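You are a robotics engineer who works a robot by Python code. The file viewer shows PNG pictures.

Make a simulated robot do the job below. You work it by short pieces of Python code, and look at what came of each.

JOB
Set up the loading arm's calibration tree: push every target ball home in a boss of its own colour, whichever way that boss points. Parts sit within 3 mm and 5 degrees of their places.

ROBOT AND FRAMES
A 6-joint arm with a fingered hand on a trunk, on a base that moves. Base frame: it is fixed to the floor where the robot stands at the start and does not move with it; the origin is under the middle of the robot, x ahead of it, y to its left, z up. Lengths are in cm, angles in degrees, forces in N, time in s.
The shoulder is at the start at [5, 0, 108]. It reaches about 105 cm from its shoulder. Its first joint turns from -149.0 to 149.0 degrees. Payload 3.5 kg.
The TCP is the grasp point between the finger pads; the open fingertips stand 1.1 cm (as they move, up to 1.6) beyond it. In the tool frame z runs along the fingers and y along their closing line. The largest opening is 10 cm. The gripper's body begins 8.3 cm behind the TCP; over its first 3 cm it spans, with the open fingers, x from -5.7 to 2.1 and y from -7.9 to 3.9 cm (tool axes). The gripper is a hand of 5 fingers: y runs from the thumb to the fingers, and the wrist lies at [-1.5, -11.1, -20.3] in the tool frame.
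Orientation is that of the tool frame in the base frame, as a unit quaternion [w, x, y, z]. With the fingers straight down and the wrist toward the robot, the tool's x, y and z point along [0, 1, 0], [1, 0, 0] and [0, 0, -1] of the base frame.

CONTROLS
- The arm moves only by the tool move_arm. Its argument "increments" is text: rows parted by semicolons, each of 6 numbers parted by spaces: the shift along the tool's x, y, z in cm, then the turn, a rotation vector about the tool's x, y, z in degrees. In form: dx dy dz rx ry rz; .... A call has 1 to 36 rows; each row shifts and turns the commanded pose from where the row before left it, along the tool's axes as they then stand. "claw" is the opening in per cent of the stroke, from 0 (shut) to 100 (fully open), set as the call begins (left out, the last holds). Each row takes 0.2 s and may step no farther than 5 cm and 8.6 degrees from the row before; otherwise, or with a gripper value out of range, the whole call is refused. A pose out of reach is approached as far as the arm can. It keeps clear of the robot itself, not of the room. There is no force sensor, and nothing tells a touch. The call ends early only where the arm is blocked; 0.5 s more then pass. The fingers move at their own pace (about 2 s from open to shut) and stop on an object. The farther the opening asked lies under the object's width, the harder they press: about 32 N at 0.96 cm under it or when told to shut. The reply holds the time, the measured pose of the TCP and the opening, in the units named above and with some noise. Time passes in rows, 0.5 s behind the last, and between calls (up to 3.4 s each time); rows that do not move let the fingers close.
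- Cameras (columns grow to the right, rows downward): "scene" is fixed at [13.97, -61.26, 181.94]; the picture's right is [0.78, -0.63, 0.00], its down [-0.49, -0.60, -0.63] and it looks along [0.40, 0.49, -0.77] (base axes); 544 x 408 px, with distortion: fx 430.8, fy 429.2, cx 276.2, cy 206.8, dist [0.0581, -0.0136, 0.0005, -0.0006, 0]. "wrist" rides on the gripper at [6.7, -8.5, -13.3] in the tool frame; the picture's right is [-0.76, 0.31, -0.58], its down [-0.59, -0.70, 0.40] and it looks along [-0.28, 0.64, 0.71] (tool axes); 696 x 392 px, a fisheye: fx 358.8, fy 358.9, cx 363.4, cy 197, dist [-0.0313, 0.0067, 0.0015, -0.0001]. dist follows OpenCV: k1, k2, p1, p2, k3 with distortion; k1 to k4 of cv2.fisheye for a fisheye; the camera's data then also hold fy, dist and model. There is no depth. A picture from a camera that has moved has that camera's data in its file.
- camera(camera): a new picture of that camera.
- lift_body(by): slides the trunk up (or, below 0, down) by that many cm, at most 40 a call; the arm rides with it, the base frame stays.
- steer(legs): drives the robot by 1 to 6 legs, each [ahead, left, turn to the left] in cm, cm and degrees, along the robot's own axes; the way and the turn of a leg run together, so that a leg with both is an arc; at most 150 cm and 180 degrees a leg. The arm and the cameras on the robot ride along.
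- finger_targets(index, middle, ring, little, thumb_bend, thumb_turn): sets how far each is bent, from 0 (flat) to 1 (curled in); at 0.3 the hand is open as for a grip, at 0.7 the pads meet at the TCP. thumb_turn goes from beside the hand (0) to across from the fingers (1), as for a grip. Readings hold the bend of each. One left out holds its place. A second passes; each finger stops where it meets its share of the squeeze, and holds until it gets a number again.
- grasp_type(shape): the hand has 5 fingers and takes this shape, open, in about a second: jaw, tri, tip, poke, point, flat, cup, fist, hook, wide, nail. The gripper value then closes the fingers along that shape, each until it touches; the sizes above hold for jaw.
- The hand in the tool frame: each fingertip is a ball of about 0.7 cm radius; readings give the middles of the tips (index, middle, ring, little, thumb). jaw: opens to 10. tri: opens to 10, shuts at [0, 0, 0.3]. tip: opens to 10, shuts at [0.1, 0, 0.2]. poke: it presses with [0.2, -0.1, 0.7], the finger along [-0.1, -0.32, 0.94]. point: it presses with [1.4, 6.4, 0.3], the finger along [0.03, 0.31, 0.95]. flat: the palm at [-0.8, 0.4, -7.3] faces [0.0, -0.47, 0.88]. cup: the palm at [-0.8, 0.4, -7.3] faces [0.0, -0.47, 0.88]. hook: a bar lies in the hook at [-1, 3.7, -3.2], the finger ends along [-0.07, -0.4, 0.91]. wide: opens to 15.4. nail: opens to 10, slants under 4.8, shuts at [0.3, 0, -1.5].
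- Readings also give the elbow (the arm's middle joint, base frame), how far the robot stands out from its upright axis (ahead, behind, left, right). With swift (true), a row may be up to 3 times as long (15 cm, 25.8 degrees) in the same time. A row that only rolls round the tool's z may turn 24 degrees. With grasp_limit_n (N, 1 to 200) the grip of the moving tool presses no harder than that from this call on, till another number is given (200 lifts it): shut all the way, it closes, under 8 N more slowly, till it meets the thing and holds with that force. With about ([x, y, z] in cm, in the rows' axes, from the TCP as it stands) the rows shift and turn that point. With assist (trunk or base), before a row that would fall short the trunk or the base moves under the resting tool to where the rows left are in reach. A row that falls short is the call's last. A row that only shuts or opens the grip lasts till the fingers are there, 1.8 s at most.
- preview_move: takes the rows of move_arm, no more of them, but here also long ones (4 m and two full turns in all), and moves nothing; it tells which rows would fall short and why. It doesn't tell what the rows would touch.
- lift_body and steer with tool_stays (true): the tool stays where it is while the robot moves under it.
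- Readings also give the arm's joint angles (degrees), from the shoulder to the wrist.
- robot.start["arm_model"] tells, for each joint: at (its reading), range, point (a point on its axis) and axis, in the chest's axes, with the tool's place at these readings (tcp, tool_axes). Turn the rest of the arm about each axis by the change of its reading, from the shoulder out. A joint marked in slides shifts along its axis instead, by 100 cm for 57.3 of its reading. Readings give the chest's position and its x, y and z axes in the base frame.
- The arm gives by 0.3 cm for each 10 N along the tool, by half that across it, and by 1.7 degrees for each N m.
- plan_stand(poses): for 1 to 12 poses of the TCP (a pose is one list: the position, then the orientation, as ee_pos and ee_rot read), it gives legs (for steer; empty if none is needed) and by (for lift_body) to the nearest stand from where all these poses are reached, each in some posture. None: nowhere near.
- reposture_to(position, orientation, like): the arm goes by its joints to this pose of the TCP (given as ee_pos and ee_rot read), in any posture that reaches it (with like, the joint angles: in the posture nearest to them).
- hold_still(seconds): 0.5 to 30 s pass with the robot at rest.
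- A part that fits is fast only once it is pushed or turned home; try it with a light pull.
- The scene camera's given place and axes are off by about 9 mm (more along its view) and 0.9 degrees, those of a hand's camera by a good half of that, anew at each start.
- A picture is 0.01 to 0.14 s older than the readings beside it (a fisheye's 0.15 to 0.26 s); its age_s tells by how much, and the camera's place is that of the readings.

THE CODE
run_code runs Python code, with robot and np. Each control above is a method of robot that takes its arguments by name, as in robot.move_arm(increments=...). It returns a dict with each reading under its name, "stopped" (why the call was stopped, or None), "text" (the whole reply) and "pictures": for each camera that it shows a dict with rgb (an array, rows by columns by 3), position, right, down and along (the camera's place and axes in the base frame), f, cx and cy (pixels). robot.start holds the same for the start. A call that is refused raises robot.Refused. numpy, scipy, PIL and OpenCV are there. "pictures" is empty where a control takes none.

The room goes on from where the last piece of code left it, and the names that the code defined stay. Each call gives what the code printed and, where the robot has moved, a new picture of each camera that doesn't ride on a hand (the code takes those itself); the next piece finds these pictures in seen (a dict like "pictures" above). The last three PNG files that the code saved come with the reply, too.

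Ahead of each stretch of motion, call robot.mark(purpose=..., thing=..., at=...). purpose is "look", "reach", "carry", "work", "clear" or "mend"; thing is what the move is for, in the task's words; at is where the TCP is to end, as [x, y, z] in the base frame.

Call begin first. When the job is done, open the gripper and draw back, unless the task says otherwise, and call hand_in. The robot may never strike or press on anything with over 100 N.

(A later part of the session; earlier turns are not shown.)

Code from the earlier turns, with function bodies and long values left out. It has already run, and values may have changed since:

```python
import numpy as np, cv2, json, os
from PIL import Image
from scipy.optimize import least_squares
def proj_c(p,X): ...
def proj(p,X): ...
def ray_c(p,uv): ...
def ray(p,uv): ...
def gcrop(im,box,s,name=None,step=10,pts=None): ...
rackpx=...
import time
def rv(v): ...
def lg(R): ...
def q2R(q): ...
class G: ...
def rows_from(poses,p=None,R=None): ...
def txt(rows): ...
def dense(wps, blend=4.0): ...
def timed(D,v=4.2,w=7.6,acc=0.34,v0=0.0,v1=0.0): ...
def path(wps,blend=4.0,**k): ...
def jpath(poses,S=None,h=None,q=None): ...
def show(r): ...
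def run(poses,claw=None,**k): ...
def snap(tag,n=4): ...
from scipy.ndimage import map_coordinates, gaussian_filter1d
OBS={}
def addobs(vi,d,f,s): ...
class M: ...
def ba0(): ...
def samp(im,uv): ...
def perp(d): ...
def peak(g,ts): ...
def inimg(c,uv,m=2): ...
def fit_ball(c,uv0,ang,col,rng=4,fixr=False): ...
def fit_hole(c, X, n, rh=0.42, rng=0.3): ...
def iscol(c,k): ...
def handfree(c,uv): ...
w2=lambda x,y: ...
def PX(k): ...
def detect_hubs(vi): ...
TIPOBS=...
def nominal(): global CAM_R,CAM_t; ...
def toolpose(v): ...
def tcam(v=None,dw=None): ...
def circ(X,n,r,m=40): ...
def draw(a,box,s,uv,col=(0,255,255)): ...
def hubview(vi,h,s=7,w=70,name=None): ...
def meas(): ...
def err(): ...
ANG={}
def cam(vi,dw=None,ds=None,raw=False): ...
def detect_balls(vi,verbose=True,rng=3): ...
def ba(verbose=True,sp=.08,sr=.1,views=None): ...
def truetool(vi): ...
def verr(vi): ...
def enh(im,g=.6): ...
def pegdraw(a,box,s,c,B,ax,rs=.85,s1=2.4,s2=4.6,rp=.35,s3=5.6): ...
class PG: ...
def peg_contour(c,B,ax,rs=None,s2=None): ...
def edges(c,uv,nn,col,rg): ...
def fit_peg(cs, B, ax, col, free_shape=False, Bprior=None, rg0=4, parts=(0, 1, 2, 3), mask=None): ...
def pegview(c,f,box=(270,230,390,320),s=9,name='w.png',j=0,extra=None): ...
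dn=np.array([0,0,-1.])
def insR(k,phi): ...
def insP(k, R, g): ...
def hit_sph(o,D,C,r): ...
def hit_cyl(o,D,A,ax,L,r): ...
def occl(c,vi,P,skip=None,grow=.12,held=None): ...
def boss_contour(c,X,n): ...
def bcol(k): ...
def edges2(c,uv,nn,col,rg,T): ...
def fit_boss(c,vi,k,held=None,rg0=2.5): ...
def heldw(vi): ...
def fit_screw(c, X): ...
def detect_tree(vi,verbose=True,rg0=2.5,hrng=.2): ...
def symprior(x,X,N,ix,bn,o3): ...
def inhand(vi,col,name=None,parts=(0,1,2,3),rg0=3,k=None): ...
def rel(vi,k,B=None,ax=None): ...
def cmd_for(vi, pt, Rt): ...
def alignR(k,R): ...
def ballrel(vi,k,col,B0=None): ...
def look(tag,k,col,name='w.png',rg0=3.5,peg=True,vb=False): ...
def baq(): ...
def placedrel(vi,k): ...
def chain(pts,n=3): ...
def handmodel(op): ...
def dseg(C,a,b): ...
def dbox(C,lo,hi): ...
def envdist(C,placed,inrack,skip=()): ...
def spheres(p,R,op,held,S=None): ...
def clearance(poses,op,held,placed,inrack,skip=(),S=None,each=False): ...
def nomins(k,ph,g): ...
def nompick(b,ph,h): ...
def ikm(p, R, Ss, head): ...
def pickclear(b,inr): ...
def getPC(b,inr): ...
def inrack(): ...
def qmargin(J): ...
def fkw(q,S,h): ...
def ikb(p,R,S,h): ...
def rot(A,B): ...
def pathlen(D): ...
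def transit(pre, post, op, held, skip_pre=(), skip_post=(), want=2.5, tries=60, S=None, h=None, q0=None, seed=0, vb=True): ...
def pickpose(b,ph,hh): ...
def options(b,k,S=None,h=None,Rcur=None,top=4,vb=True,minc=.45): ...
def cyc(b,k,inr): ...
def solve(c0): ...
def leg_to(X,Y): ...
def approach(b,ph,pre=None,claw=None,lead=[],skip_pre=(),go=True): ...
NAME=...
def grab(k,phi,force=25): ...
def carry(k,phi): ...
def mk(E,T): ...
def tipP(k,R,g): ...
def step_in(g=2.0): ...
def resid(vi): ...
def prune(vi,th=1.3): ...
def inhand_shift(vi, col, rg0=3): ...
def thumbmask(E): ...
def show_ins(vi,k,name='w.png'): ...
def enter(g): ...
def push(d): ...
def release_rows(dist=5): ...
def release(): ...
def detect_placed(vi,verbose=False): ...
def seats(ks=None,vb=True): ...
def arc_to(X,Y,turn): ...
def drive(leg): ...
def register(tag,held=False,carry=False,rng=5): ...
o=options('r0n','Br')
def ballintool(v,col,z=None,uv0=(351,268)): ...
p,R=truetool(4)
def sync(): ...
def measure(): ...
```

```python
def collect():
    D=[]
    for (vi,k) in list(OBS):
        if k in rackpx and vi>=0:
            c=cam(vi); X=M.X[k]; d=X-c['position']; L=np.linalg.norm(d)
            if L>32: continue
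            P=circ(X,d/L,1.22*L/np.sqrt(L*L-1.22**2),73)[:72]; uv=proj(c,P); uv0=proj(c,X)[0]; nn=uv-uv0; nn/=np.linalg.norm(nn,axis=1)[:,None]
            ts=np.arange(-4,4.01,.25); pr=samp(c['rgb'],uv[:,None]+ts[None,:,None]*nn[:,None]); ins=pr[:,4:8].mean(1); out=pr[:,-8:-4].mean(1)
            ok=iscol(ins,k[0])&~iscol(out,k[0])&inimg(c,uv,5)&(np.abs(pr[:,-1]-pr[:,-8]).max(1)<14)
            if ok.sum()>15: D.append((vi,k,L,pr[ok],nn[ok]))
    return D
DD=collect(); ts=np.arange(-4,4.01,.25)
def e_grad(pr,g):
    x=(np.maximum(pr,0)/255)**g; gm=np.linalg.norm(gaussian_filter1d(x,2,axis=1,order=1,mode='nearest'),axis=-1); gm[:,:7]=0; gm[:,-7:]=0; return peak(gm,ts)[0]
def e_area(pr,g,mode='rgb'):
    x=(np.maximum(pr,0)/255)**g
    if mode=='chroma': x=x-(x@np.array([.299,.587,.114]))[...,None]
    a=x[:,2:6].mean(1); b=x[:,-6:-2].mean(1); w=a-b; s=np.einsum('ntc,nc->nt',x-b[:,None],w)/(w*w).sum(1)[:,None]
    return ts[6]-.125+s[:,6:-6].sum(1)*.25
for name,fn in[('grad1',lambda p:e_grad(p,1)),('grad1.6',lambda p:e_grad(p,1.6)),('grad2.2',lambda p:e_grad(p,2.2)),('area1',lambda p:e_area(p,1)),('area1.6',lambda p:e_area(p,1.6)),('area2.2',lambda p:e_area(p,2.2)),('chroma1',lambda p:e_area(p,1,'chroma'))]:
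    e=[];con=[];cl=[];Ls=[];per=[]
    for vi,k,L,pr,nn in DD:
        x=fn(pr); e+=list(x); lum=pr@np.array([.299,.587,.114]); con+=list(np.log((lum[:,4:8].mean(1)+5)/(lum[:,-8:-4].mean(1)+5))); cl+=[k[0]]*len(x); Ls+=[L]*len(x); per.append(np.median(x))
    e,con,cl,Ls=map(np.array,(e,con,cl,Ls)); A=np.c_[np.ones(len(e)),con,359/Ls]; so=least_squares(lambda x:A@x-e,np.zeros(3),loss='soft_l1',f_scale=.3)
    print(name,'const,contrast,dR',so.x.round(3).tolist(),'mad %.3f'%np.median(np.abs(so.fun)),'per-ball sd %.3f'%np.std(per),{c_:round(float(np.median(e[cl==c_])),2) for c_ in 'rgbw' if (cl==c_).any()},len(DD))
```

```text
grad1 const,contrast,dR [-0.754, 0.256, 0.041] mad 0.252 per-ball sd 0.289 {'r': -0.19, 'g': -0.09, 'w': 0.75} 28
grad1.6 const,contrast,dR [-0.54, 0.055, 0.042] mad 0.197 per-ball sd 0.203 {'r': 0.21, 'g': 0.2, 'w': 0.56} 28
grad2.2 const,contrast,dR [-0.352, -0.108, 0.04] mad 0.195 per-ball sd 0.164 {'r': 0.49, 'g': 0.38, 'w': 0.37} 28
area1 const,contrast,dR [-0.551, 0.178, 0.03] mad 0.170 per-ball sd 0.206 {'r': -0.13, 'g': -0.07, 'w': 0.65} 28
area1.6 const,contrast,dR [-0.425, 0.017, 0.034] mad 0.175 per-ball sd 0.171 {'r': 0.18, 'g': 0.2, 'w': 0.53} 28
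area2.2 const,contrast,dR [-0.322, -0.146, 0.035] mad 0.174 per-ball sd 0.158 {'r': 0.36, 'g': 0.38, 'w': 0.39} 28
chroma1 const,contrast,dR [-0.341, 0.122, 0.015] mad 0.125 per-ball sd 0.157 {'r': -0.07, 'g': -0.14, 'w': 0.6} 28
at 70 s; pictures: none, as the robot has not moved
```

```python
def refine(pr,ts,t,gam=2.0):
    x=(np.maximum(pr,0)/255)**gam; g=np.linalg.norm(gaussian_filter1d(x,2,axis=1,order=1,mode='nearest'),axis=-1)
    gm=np.where(np.abs(ts[None]-t[:,None])<1.35,g,0); i=np.clip(np.argmax(gm,1),1,len(ts)-2); k=np.arange(len(g)); a,b,c=g[k,i-1],g[k,i],g[k,i+1]; den=a-2*b+c
    off=np.where(den<-1e-12,.5*(a-c)/np.minimum(den,-1e-12),0); return ts[i]+np.clip(off,-1,1)*.25,(b>=a)&(b>=c)
def edges(c,uv,nn,col,rg):
    ts=np.arange(-rg-2.5,rg+2.51,.25); pr=samp(c['rgb'],uv[:,None]+ts[None,:,None]*nn[:,None]); g=np.linalg.norm(gaussian_filter1d(pr,2,axis=1,order=1,mode='nearest')*4,axis=-1)
    ins=pr[:,10-7:-10-7]; out=pr[:,10+9:-1]; g=g[:,10:-10]; t0=ts[10:-10]
    if col=='w':
        lum=lambda x:x.mean(-1); sat=lambda x:(x.max(-1)-x.min(-1))/np.maximum(x.max(-1),1)
        good=(lum(ins)>55)&(sat(ins)<.25)&((lum(ins)>lum(out)+12)|(sat(out)>sat(ins)+.12))
    elif col=='*': good=np.ones(g.shape,bool)
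    else: good=iscol(ins,col)&~iscol(out,col)
    gm=g*np.clip(gaussian_filter1d(good.astype(float),2,axis=1)*3,0,1)
    t,s,ok=peak(gm,t0); i=np.argmax(gm,1); ok&=(s>6)&good[np.arange(len(i)),i]
    t,ok2=refine(pr,ts,t); return uv+t[:,None]*nn,ok&ok2
def edges2(c,uv,nn,col,rg,T):
    E,ok=edges(c,uv,nn,col,rg); i=T==1
    if i.any(): E[i],ok[i]=edges(c,uv[i],nn[i],'*',rg)
    return E,ok
def fit_ball(c,uv0,ang,col,rng=4,mask=None):
    d=ray_c(c,uv0)[0]; px=1/c['f']; th=np.arange(90)*np.pi/45; rs=np.random.RandomState(0)
    for it,rg in enumerate((rng,1.75)):
        a,b=perp(d); e=np.cos(th)[:,None]*a+np.sin(th)[:,None]*b
        uv=proj_c(c,np.cos(ang)*d+np.sin(ang)*e); nn=proj_c(c,np.cos(ang+1e-4)*d+np.sin(ang+1e-4)*e)-uv; nn/=np.linalg.norm(nn,axis=1)[:,None]
        Ep,ok=edges(c,uv,nn,col,rg); ok&=inimg(c,Ep)
        if mask is not None: ok&=~mask(Ep)
        if ok.sum()<15: return None
        E=ray_c(c,Ep[ok]); I=rs.randint(0,len(E),(200,3)); n=np.cross(E[I[:,1]]-E[I[:,0]],E[I[:,2]]-E[I[:,0]]); n/=np.linalg.norm(n,axis=1)[:,None]+1e-15; n*=np.sign(n@d)[:,None]
        an=np.arccos(np.clip(n@E.T,-1,1)); a0=an[np.arange(200),I[:,0]]; sc=np.exp(-((an-a0[:,None])/px/.4)**2).sum(1)*(np.abs(a0/ang-1)<.1); j=np.argmax(sc)
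        if sc[j]<=0: return None
        n,a0=n[j],a0[j]; inl=np.abs(an[j]-a0)/px<.7; a,b=perp(n)
        def f(x):
            m=n+(a*x[0]+b*x[1])*px; m=m/np.linalg.norm(m); return (np.arccos(np.clip(E[inl]@m,-1,1))-a0)/px-x[2]
        so=least_squares(f,np.zeros(3),loss='soft_l1',f_scale=.25); d=n+(a*so.x[0]+b*so.x[1])*px; d/=np.linalg.norm(d); ang=a0+so.x[2]*px
    J=so.jac; sd=np.sqrt(np.trace(np.linalg.inv(J.T@J+1e-9*np.eye(3))[:2,:2]))*np.sqrt(inl.sum())/2
    return dict(uv=proj_c(c,d)[0],ang=ang,n=int(inl.sum()),rms=np.sqrt(np.mean(so.fun**2)),cond=sd,E=proj_c(c,E[inl]))
def detect_balls(vi,verbose=True,rng=3):
    c=cam(vi); out=[]; held=heldw(vi)
    for k in rackpx:
        if k in M.gone and vi>=M.gone[k]: continue
        uv=proj(c,M.X[k])[0]; dist=np.linalg.norm(M.X[k]-c['position'])
        if not inimg(c,uv,0) or (M.X[k]-c['position'])@c['along']<0: continue
        if vi>=0 and (dist>70 or (not handfree(c,uv) and np.hypot(*(uv-[316,280]))>15) or (occl(c,vi,M.X[k][None],held=held)[0] and handfree(c,uv))): continue
        f=fit_ball(c,uv,np.arcsin(1.25/dist),k[0],rng=rng)
        if f and f['n']>=34 and f['cond']<2.2 and abs(np.sin(f['ang'])*dist-1.24)<.09:
            OBS[(vi,k)]=(f['uv'],(.25 if k[0]!='w' else .35)*max(1,f['cond']/1.4)); out.append('%s(%.1f,%.1f;%.3f)'%(k,*(f['uv']-uv),np.sin(f['ang'])*dist))
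            if vi>=0 and dist<45 and f['n']>=45: ANG[(vi,k)]=f['ang']
    if verbose: print(vi,' '.join(out))
def redo():
    for vi in range(len(G.views)):
        for key in [x for x in OBS if x[0]==vi and x[1]!='k1' and vi>0]: del OBS[key]
        for key in [x for x in ANG if x[0]==vi]: del ANG[key]
        detect_balls(vi,False); detect_tree(vi,False)
    baq()
    for vi in range(len(G.views)): prune(vi,1.3); detect_placed(vi)
    ba()
PG.eb=0; t0=time.time(); redo(); print(time.time()-t0)
PG.eb=M.eb; out=[]
for vi,b in[(4,'r0f'),(3,'r0f'),(6,'r0n'),(2,'r0f'),(16,'r1f'),(16,'r0n'),(16,'g1f'),(16,'g1n'),(3,'g1f'),(24,'r0n'),(24,'g1f'),(24,'g1n'),(24,'g0f')]:
    f=fit_peg(cam(vi),M.X[b],dn,b[0],free_shape=True,Bprior=(M.X[b],.02)); print(vi,b,f['B']-M.X[b],'rs %.3f s2 %.3f'%(f['rs'],f['s2']),f['n'],'%.2f'%f['mad']); out.append((f['rs'],f['s2']))
print(np.median(out,0)); seats()
for i in(4,6,7,8,9,17,25): print(i,ballintool(G.views[i],'r',uv0=(351,268) if i!=17 else (359,276)))
```

```text
chi 0.46 n 848 dw [ 0.1  -0.02  0.06 -0.26  0.7  -0.28] [0.03 0.03 0.06 0.04 0.04 0.05] rb 4.802 +- 0.011 RB 1.247 eb -0.10
large 1 [(18, 'Ab', [-1.1, 0.6])]
A [82.25 11.97 93.06] [ 1.65 20.44 93.06] [0.04 0.04 0.04]
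B [ 75.27  -7.78 104.03] [  1.29  -0.5  104.03] [0.05 0.05 0.05]
C [ 68.35 -27.55  92.98] [  1.   -21.44  92.98] [0.05 0.08 0.05]
Ab 41.5 -20.3 (0.2) | Ag1 37.7 -90.9 (0.2) | Ag2 -0.5 -55.8 (0.2) | Ar1 89.7 -62.9 (0.2) | Ar2 -12.7 -106.0 (0.3) | Aw -5.5 -0.9 (0.3) | Ay 35.0 43.9 (0.3) | Bb 41.8 -0.9 (0.4) | Bg -15.5 -30.5 (0.4) | Br 34.6 74.2 (0.4) | Bw1 89.8 128.6 (0.5) | Bw2 -15.1 29.1 (0.6) | By 35.0 -75.9 (0.4) | Cb1 89.9 167.1 (0.6) | Cb2 -12.7 104.2 (1.1) | Cg -5.3 -0.2 (0.6) | Cr 37.8 89.1 (1.0) | Cw 35.4 -45.6 (0.4) | Cy1 42.0 18.5 (0.8) | Cy2 -0.4 54.1 (1.1)
7.477362632751465
4 r0f [-0.01  0.   -0.  ] rs 0.844 s2 4.919 [47, 16, 18, 22] 0.11
3 r0f [ 0.   -0.    0.01] rs 0.845 s2 4.889 [46, 18, 18, 33] 0.11
6 r0n [-0. -0.  0.] rs 0.845 s2 4.930 [48, 18, 18, 36] 0.11
2 r0f [ 0.01  0.01 -0.  ] rs 0.854 s2 4.895 [46, 18, 18, 25] 0.11
16 r1f [ 0. -0. -0.] rs 0.841 s2 4.903 [48, 16, 18, 24] 0.13
16 r0n [-0.01  0.   -0.01] rs 0.823 s2 4.832 [58, 17, 14, 31] 0.12
16 g1f [ 0.01 -0.   -0.02] rs 0.847 s2 4.842 [58, 15, 18, 36] 0.18
16 g1n [ 0.01 -0.   -0.  ] rs 0.839 s2 4.893 [59, 13, 18, 30] 0.19
3 g1f [0.01 0.   0.01] rs 0.840 s2 4.832 [57, 11, 15, 34] 0.22
24 r0n [0.01 0.   0.  ] rs 0.841 s2 4.877 [58, 18, 12, 36] 0.10
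24 g1f [ 0.02 -0.   -0.06] rs 0.842 s2 4.851 [59, 18, 13, 29] 0.23
24 g1n [ 0. -0. -0.] rs 0.802 s2 4.947 [54, 16, 16, 36] 0.18
24 g0f [ 0.01 -0.   -0.04] rs 0.825 s2 4.899 [58, 17, 16, 23] 0.19
[0.84 4.89]
 Ar1 height 5.01 +- 0.04 lateral 0.07 (0.8 deg) views 4 side: 22:5.03 25:4.99
 Ar2 height 5.03 +- 0.04 lateral 0.06 (0.6 deg) views 2 side: 22:5.02
4 (array([351.15, 266.02]), array([ 0.11, -0.07,  0.34]), array([ 0.12, -0.07,  0.33]), 56)
6 (array([351.  , 269.55]), array([ 0.11, -0.31,  0.21]), array([ 0.05, -0.24,  0.33]), 50)
7 (array([350.34, 267.67]), array([ 0.13, -0.18,  0.31]), array([ 0.12, -0.17,  0.33]), 52)
8 (array([350.03, 268.4 ]), array([ 0.12, -0.21,  0.34]), array([ 0.12, -0.22,  0.33]), 56)
9 (array([350.01, 268.41]), array([ 0.12, -0.21,  0.34]), array([ 0.12, -0.22,  0.33]), 57)
17 (array([359.28, 276.96]), array([-0.5 , -0.32,  0.33]), array([-0.5 , -0.32,  0.33]), 42)
25 (array([353.39, 264.28]), array([ 0.18, -0.1 ,  0.04]), array([0.04, 0.08, 0.33]), 60)
at 70 s; pictures: none, as the robot has not moved
```

```python
PG.rs=.843; PG.s2=4.895
def sync(): PG.eb=M.eb
k=G.k; vi=G.vi; f=fit_peg(tcam(G.views[vi]),G.B,G.ax,'r',rg0=2.5,mask=lambda E,T:~thumbmask(E)); G.B,G.ax=f['B'],f['ax']; print(G.B,np.degrees(G.ax[:2]),f['n'],f['mad'])
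def step_in(g=2.1):
    k,vi=G.k,G.vi; Rt=alignR(k,truetool(vi)[1]); g0=rel(vi,k)[0]
    P=path([cmd_for(vi,tipP(k,Rt,g+.4*(g0-g)),Rt),cmd_for(vi,tipP(k,Rt,g),Rt)],blend=.5,v=1.5,acc=.5)
    r=run(P); assert not r['stopped']
    G.vi=vi=register(k+'_2',held=True,carry=True); Bn=inhand_shift(vi,k[1]); G.shift=np.linalg.norm(Bn-G.B); G.B=Bn; show_ins(vi,k); return rel(vi,k)
step_in()
```

```text
[ 0.19 -0.12  0.01] [-1.37 -0.83] [47, 18, 8, 35] 0.13420093594064642
gap 5.19 pin off (tool xy) [ 0.02 -0.18] tilt [-2.11 -1.  ]
t 71.1 stop None pos [ 69.8  -15.93 110.58] err(tool) [-0.02 -0.18  0.07] rot [ 0.26  0.13 -0.31] gap 1.43 q [40.6, 102.4, 0.0, 5.2, 27.8, -42.1, 37.1] chest [-9.13, -20.16, 107.99]
view 26 Ar1 Ab Ay Bw1 Bb Br Bw2 Bg By A (dropped 0) rms 0.27 verr [-0.   -0.08  0.05] [-0.06 -0.03 -0.02]
shift [ 0. -0.] n [44, 18, 8] med per part [-0.01, -0.02, -0.05]
gap 2.25 pin off (tool xy) [-0.   -0.03] tilt [ 0.25 -0.13]
at 71 s; pictures: scene, w.png
```

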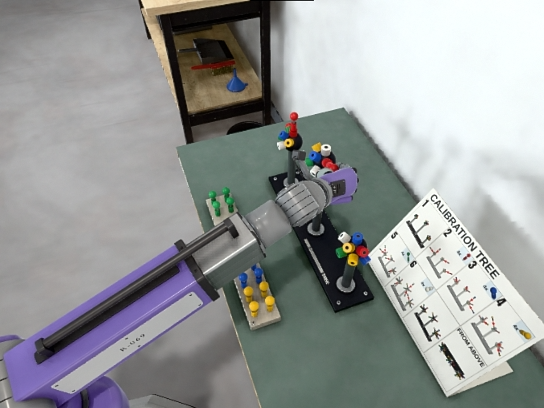

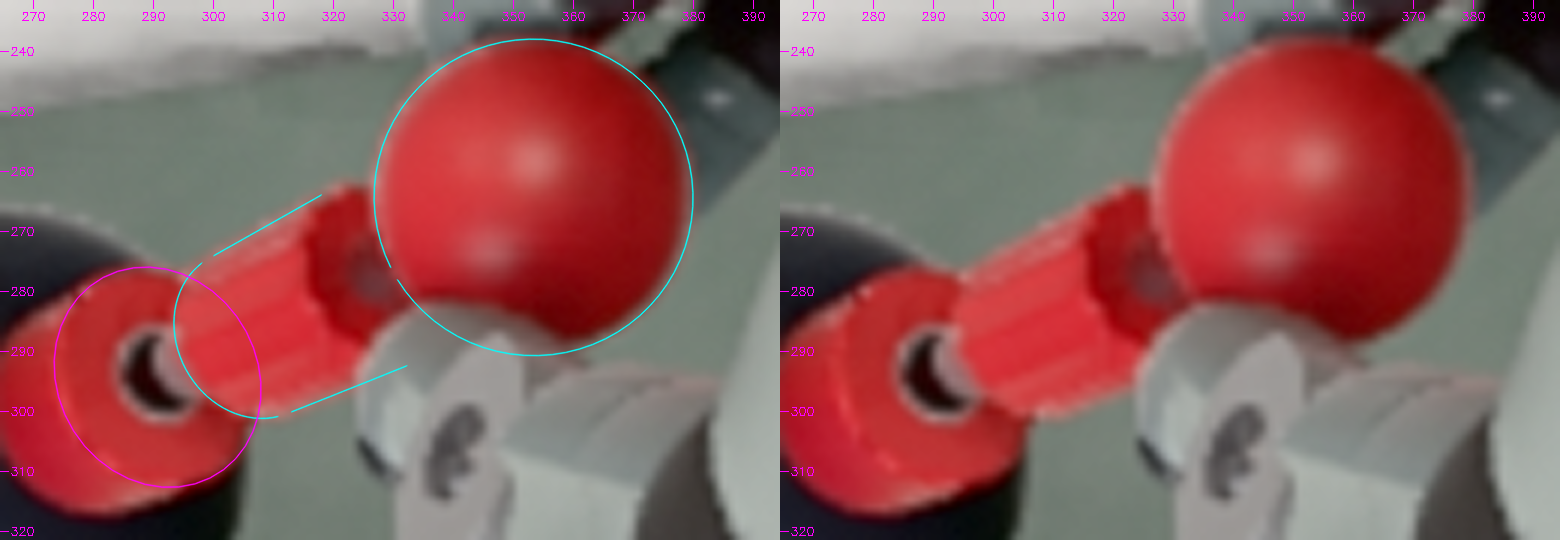

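```python
def ballrel(vi,k,col,B0=None,vb=True):
    tc=tcam(G.views[vi]); held=B0 is None; B0=G.B if B0 is None else B0; uv=proj(tc,B0)[0]; L=np.linalg.norm(B0-tc['position'])
    f=fit_ball(tc,uv,np.arcsin(M.RB/L)+M.eb/359,col,rng=6,mask=thumbmask if held else None)
    if f is None: print('no ball'); return None
    c=cam(vi); d=ray(c,f['uv'])[0]; n=M.N[k]; X=PX(k); A=np.c_[d,-n]; t,s=np.linalg.lstsq(A,X-c['position'],rcond=None)[0]
    side=np.cross(n,d); side/=np.linalg.norm(side); La=M.RB/np.sin(f['ang']-M.eb/359); G.slip=np.linalg.norm(f['uv']-uv); G.hs=(c['position']+La*d-X)@n
    if vb: print('ball moved px',f['uv']-uv,'n',f['n'],'height: on axis %.2f by size %.2f side %.2f'%(s,G.hs,(c['position']+t*d-X)@side))
    return s
def enter(g=.8):
    k,vi=G.k,G.vi; Rt=truetool(vi)[1]; g0=rel(vi,k)[0]; robot.mark(purpose='work',thing=NAME[k[1]],at=insP(k,Rt,0).round(1).tolist())
    gs=[g0-.15,g0-.45]
    while gs[-1]-g>.75: gs.append(gs[-1]-.5)
    gs+=[g+.15,g]
    r=run([(cmd_for(vi,tipP(k,Rt,x),Rt)[0],G.R) for x in gs])
    G.vi=vi=register(k+'_in',held=True,carry=True); G.gap=rel(vi,k)[0]; hgt=ballrel(vi,k,k[1]); show_ins(vi,k); return hgt
def push(d,force=24):
    k=G.k; n=M.N[k]; m=int(np.ceil(d/.35)); e0=G.R.T@(np.array(G.r['ee_pos'])-G.p)
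    r=run([(G.p-n*d*(i+1)/m,G.R) for i in range(m)],claw=0,grasp_limit_n=force); e1=G.R.T@(np.array(G.r['ee_pos'])-G.p)
    print('give',e1-e0,'tips',np.array(r['fingertips'])[[0,1,4]].tolist())
    G.vi=vi=register(k+'_push',held=True,carry=True); rel(vi,k); hgt=ballrel(vi,k,k[1]); show_ins(vi,k,'w2.png'); return hgt
def seat(over=.55):
    h=enter()
    if h is None or G.slip>2.2 or abs(G.gap-.8)>.3: print('CHECK ENTRY'); return None
    return push(G.gap-.1+over)
seat()
```

```text
gap 2.25 pin off (tool xy) [-0.   -0.03] tilt [ 0.25 -0.13]
t 73.0 stop None pos [ 70.44 -14.82 109.92] err(tool) [ 0.17 -0.3   0.05] rot [ 0.26  0.13 -0.31] gap 1.43 q [39.4, 101.5, 0.0, 5.4, 26.9, -40.8, 38.0] chest [-9.12, -20.17, 107.99]
view 27 Ar1 Ab Ay Bw1 Bb Bw2 Bg By A (dropped 1) rms 0.21 verr [ 0.03  0.1  -0.01] [ 0.03 -0.06 -0.06]
gap 0.72 pin off (tool xy) [ 0.04 -0.04] tilt [ 0.26 -0.09]
ball moved px [ 0.   -0.05] n 55 height: on axis 5.57 by size 5.58 side -0.01
t 74.0 stop None pos [ 70.85 -14.57 109.57] err(tool) [ 0.14 -0.1  -0.56] rot [ 0.31  0.04 -0.29] gap 1.34 q [38.9, 100.9, 0.0, 5.6, 26.5, -39.9, 38.4] chest [-9.18, -20.37, 108.05]
give [-0.02  0.21 -0.6 ] tips [[0.79, 1.53, 0.41], [-0.94, 1.21, 0.31], [-0.12, -1.52, 0.23]]
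view 28 Ar1 Ab Ay Bw1 Bb Br Bw2 Bg By A (dropped 0) rms 0.32 verr [-0.02  0.12 -0.08] [ 0.04 -0.   -0.01]
gap 0.04 pin off (tool xy) [ 0.02 -0.07] tilt [0.25 0.2 ]
ball moved px [ 1.06 -1.84] n 58 height: on axis 4.98 by size 5.02 side 0.00
at 74 s; pictures: scene, w.png, w2.png
```

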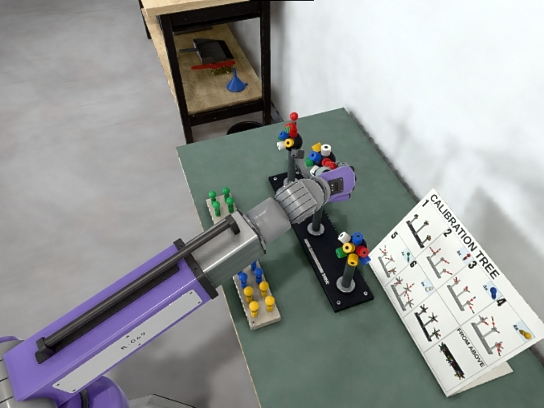

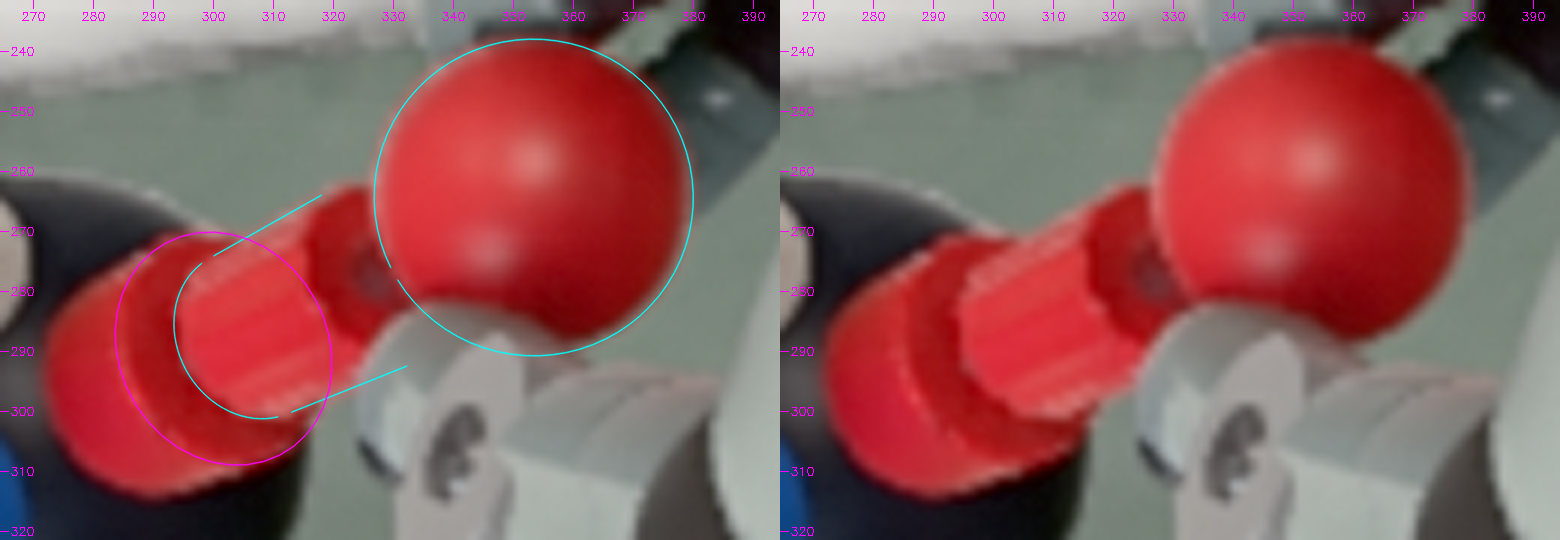

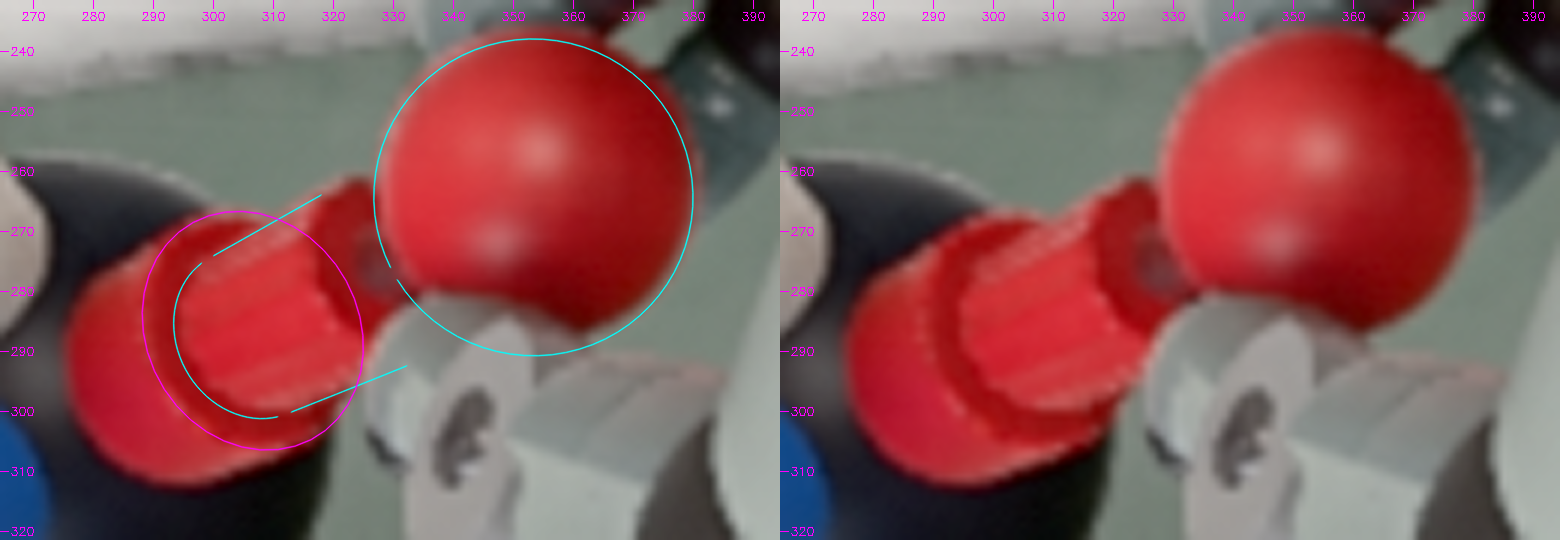

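```python
def nextpick(b,k_next,ph=None,go=True):
    k=G.k; n=M.N[k]; p0=G.p.copy(); lead=[(p0+n*d,G.R) for d in(.05,.15,.3)]
    M.placed.setdefault(k,len(G.views)); o=options(b,k_next,top=2); G.next=o[0]; ph=o[0][1] if ph is None else ph
    pre=[(p0+n*.3,G.R),(p0+n*3,G.R),(p0+n*5,G.R)]
    P,pen=transit(pre,[pickpose(b,ph,7.5),pickpose(b,ph,3.9)],True,False,skip_pre=(k,),skip_post=inrack()); assert pen<.5
    if not go: return
    # the first rows let go and draw back, the others reach on
    robot.mark(purpose='clear',thing=NAME[k[1]],at=(p0+n*5).round(1).tolist()) if False else None
    robot.mark(purpose='reach',thing=NAME[b[0]],at=pickpose(b,ph,0)[0].round(1).tolist())
    r=run(lead+P,claw=38); assert not r['stopped']
    G.b,G.ph=b,ph; G.vi=vi=register('pre_'+b); p,R=truetool(vi); print('ball in tool',R.T@(M.X[b]-p),'tilt',np.degrees(R[2,:2]))
    gcrop(G.views[vi]['rgb'],(100,120,500,392),3,'w.png',step=50,pts=proj(cam(vi),np.array([M.X[j] for j in inrack()])))
def nextpick(b,k_next,ph=None):
    k=G.k; n=M.N[k]; p0=G.p.copy(); lead=[(p0+n*d,G.R) for d in(.05,.15,.3)]
    M.placed.setdefault(k,len(G.views)); o=options(b,k_next,top=2); G.next=o[0]; ph=o[0][1] if ph is None else ph
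    out=(p0+n*4.2,G.R)
    P,pen=transit([out,(p0+n*5.5,G.R)],[pickpose(b,ph,7.5),pickpose(b,ph,3.9)],True,False,skip_post=inrack()); assert pen<.5
    robot.mark(purpose='clear',thing=NAME[k[1]],at=out[0].round(1).tolist())
    r=run(lead+timed(dense([lead[-1],out]),v=2.5,acc=.5),claw=38); assert not r['stopped']
    vi=register(k+'_out',carry=True); hgt=placedrel(vi,k); c=cam(vi); box=(245,230,365,325); a=gcrop(enh(c['rgb'],.7),box,5); b_=a.copy()
    pegdraw(a,box,5,c,PX(k)+n*5.0,-n,rs=.84,s1=2.5,s2=4.9,rp=1.2,s3=5.0); Image.fromarray(np.hstack([a,b_])).save('w2.png')
    if hgt is None or abs(hgt-5.02)>.25: print('CHECK SEAT'); return
    robot.mark(purpose='reach',thing=NAME[b[0]],at=pickpose(b,ph,0)[0].round(1).tolist())
    r=run(P); assert not r['stopped']; atpre(b,ph)
def atpre(b,ph):
    G.b,G.ph=b,ph; G.vi=vi=register('pre_'+b); p,R=truetool(vi); print('ball in tool',R.T@(M.X[b]-p),'tilt',np.degrees(R[2,:2]))
    gcrop(G.views[vi]['rgb'],(100,120,500,392),2,'w.png',step=50,pts=proj(cam(vi),np.array([M.X[j] for j in inrack()])))
nextpick('r1n','Cr')
```

```text
r1n Cr [(29.15, 15.0, 15.0, 31.0, 1.32, 40.0, 4.27, 161.0), (29.31, 20.0, 20.0, 34.0, 1.2, 40.0, 4.25, 161.0)]
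transit rows 14 pen 0.00 x [-4.6 -1.8  0.7 -1.  -2.   0.8  0.   0.   0.   1.   0. ] clear (2.0, 'PBr', 0, 20) of 66 margin 7.7 max dq [8. 6. 5.]
t 76.8 stop None pos [ 69.03 -16.94 111.46] err(tool) [-0.02 -0.28  0.11] rot [ 0.4   0.09 -0.24] gap 4.03 q [41.7, 103.4, 0.0, 5.0, 28.5, -43.5, 36.5] chest [-9.29, -20.26, 108.03]
view 29 Ar1 Ab Ay Bw1 Bb Br Bw2 Bg By A (dropped 1) rms 0.30 verr [-0.01  0.11 -0.12] [-0.01  0.02 -0.03]
ball moved px [-0.38  0.18] n 60 height: on axis 4.96 by size 5.13 side 0.00
t 80.1 stop None pos [51.61  7.63 83.2 ] err(tool) [-0.14 -0.42  0.19] rot [-0.15 -0.21 -0.37] gap 4.03 q [0.9, 85.4, 0.0, 4.3, -35.4, -72.0, 72.9] chest [-9.14, -20.13, 107.98]
view 30 g0n g0f g1n g1f r1n Cw Cb1 Cy1 Cg Cy2 C (dropped 0) rms 0.11 verr [ 0.09  0.04 -0.04] [0.1  0.01 0.17]
ball in tool [0.18 0.19 4.08] tilt [-0.13 -0.01]
at 80 s; pictures: scene, w2.png, w.png
```

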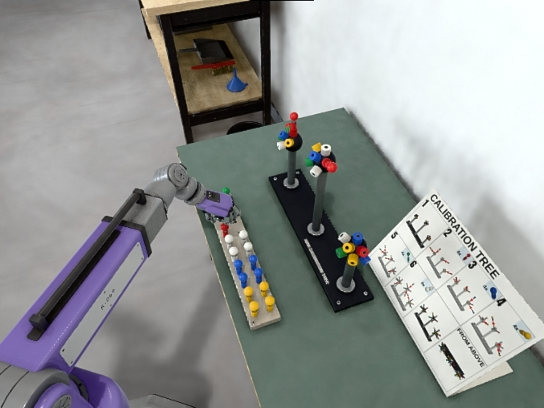

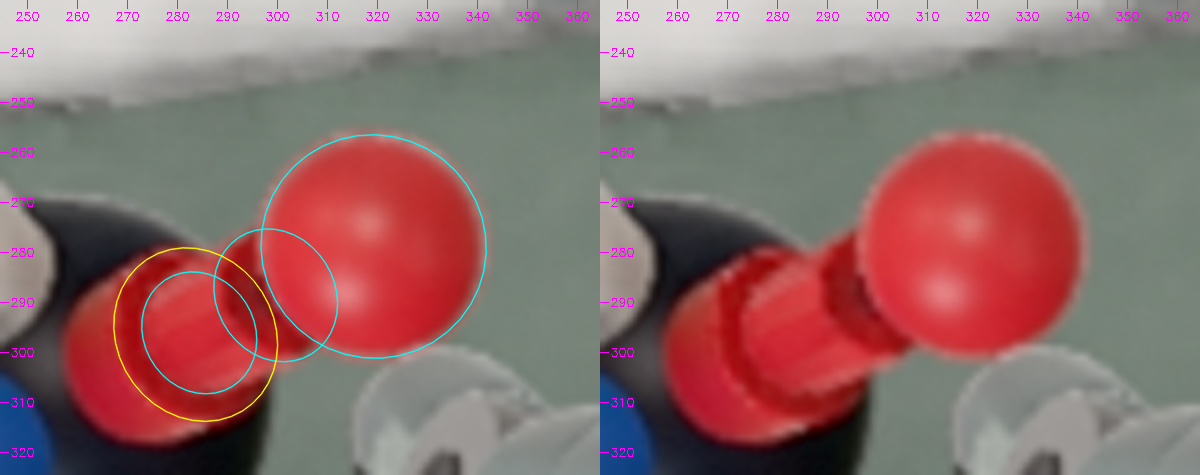

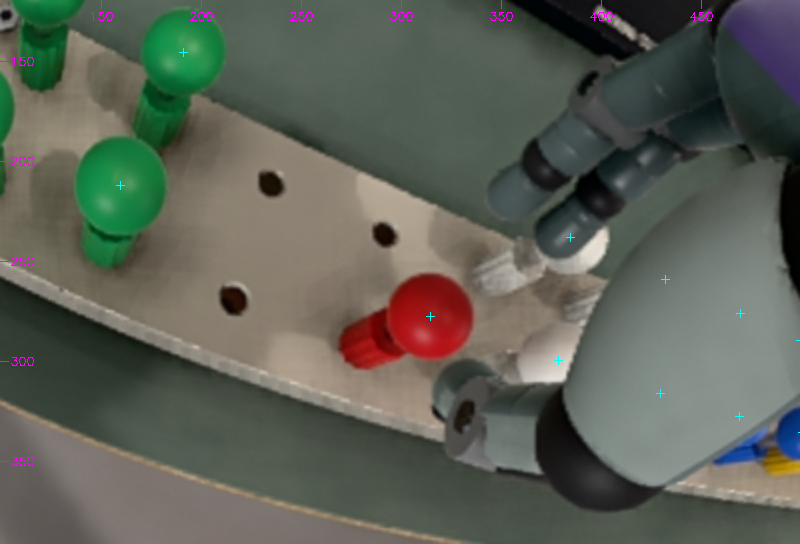

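```python
G.t_drive=61.5
def resync():
    L=[l for l in G.log if l[4]>G.t_drive]
    if len(L)<3: return
    w=np.median([lg(q2R(l[3])@l[1].T) for l in L],0); Q=rv(w); c=np.mean([l[0] for l in L],0); d=np.median([np.array(l[2])-(Q@(l[0]-c)+c) for l in L],0); T=lambda p:Q@(p-c)+c+d
    G.p,G.R=T(G.p),Q@G.R; G.log=[(T(l[0]),Q@l[1],*l[2:]) if l[4]>G.t_drive else l for l in G.log]
    v=G.views[-1]; v['pc'],v['Rc']=T(v['pc']),Q@v['Rc']; print('resync',np.degrees(w),d)
resync()
grab('Cr',G.next[2],force=16); print(ballintool(G.atv,'r'))
```

```text
resync [-0.02 -0.11  0.37] [-0.24  0.12 -0.08]
t 81.4 stop None pos [52.04  7.63 79.56] err(tool) [ 0.18 -0.18 -0.05] rot [-0.05 -0.26 -0.  ] gap 4.03 q [1.2, 81.7, 0.0, 4.7, -36.1, -68.8, 74.9] chest [-9.14, -20.13, 107.98]
t 83.6 stop None pos [52.03  7.48 79.46] err(tool) [ 0.05 -0.11  0.05] rot [-0.05 -0.26 -0.  ] gap 1.8 q [1.3, 81.7, 0.0, 4.7, -36.0, -68.7, 74.9] chest [-9.14, -20.13, 107.98]
tips [[0.88, 1.35, 0.37], [-0.94, 1.25, 0.44], [0.05, -1.92, 0.28]]
transit rows 18 pen 0.00 x [-0.6 -0.1  0.2  0.3  0.  -0.2 -0.   0.  -0.   1.   0. ] clear (-0.69, 'rack', 0, 71) of 88 margin 27.6 max dq [6. 3. 5.]
t 88.5 stop None pos [ 64.54 -38.84 101.94] err(tool) [-0.05 -0.03  0.11] rot [-0.12 -0.19  0.03] gap 1.81 q [64.2, 96.9, 0.0, 8.7, 44.2, -66.9, 13.4] chest [-9.23, -20.2, 107.97]
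view 31 Bw1 Bb Br Bw2 Cb1 Cy1 Cr Cy2 (dropped 2) rms 0.26 verr [ 0.1  -0.01  0.06] [ 0.07 -0.07 -0.05]
inhand B [ 0.15 -0.3   0.32] tilt [-2.13  0.94] [43, 18, 9, 36] mad 0.19 tips [[0.83, 1.4, 0.36], [-0.99, 1.2, 0.29], [0.01, -1.99, 0.28]]
gap 4.94 pin off (tool xy) [-0.29  0.09] tilt [-2.17  1.06]
(array([349.23, 267.35]), array([ 0.19, -0.2 ,  0.32]), array([ 0.19, -0.2 ,  0.33]), 73)
at 89 s; pictures: scene, w.png, w2.png
```

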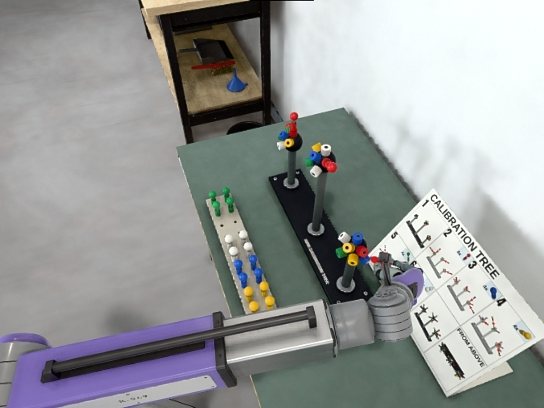

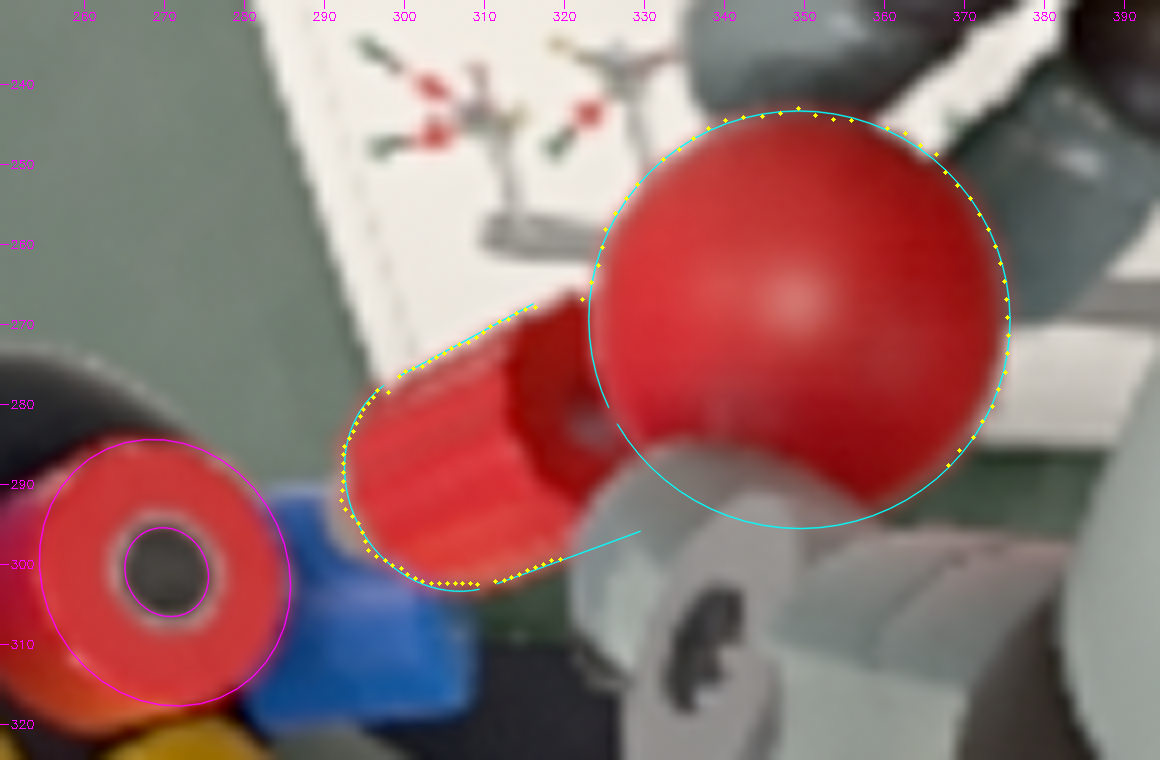

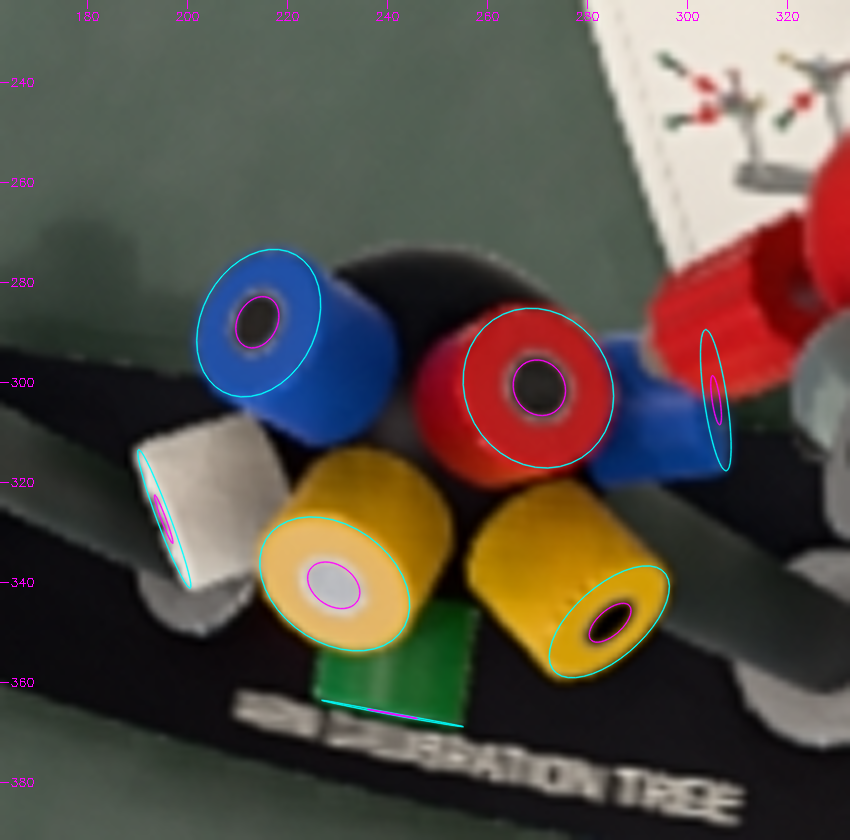

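```python
def insert():
    g,lat,an=step_in()
    if np.linalg.norm(lat)>.28 or G.shift>.15 or np.degrees(np.linalg.norm(an))>2: print('CHECK ALIGN'); return None
    return seat()
gcrop(G.views[G.vi]['rgb'],(250,0,696,260),3,'full.png',step=50)
insert()
```

```text
gap 4.94 pin off (tool xy) [-0.29  0.09] tilt [-2.17  1.06]
t 89.6 stop None pos [ 65.37 -36.71 100.33] err(tool) [ 0.04 -0.01  0.06] rot [ 0.07 -0.01  0.25] gap 1.81 q [62.8, 94.8, 0.0, 8.6, 46.5, -65.3, 13.5] chest [-9.23, -20.19, 107.97]
view 32 Aw Bw1 Bb Br Bw2 Cw Cb1 Cy1 Cr Cy2 (dropped 1) rms 0.32 verr [0.04 0.08 0.05] [ 0.08 -0.02 -0.05]
shift [ 0. -0.] n [43, 17, 10] med per part [0.04, -0.27, -0.15]
gap 2.23 pin off (tool xy) [ 0.1  -0.09] tilt [ 0.1  -0.39]
gap 2.23 pin off (tool xy) [ 0.1  -0.09] tilt [ 0.1  -0.39]
t 91.1 stop None pos [ 65.73 -35.74  99.39] err(tool) [ 0.05 -0.06  0.02] rot [ 0.07 -0.01  0.25] gap 1.79 q [61.8, 94.0, 0.0, 8.5, 46.4, -64.0, 13.6] chest [-9.23, -20.19, 107.97]
view 33 Aw Br Bw2 Cw Cb1 Cy1 Cr (dropped 1) rms 0.30 verr [0.03 0.04 0.05] [ 0.08 -0.02 -0.04]
gap 0.63 pin off (tool xy) [ 0.06 -0.01] tilt [-0.02 -0.13]
ball moved px [0.25 0.13] n 52 height: on axis 5.50 by size 5.49 side 0.04
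t 92.4 stop None pos [ 65.85 -35.28  98.95] err(tool) [-0.   -0.09 -0.42] rot [-0.07  0.03  0.17] gap 1.69 q [61.2, 93.6, 0.0, 8.4, 46.3, -63.3, 13.7] chest [-9.31, -20.36, 107.98]
give [-0.05 -0.03 -0.44] tips [[0.88, 1.31, 0.3], [-1.19, 1.03, 0.17], [-0.07, -1.81, 0.23]]
view 34 Aw Br Bw2 Cw Cb1 Cy1 Cr (dropped 1) rms 0.16 verr [ 0.08  0.1  -0.02] [ 0.02 -0.01 -0.09]
gap 0.06 pin off (tool xy) [ 0.07 -0.07] tilt [-0.06  0.08]
ball moved px [1.47 0.07] n 47 height: on axis 4.90 by size 5.03 side -0.02
at 92 s; pictures: scene, full.png, w.png, w2.png
```

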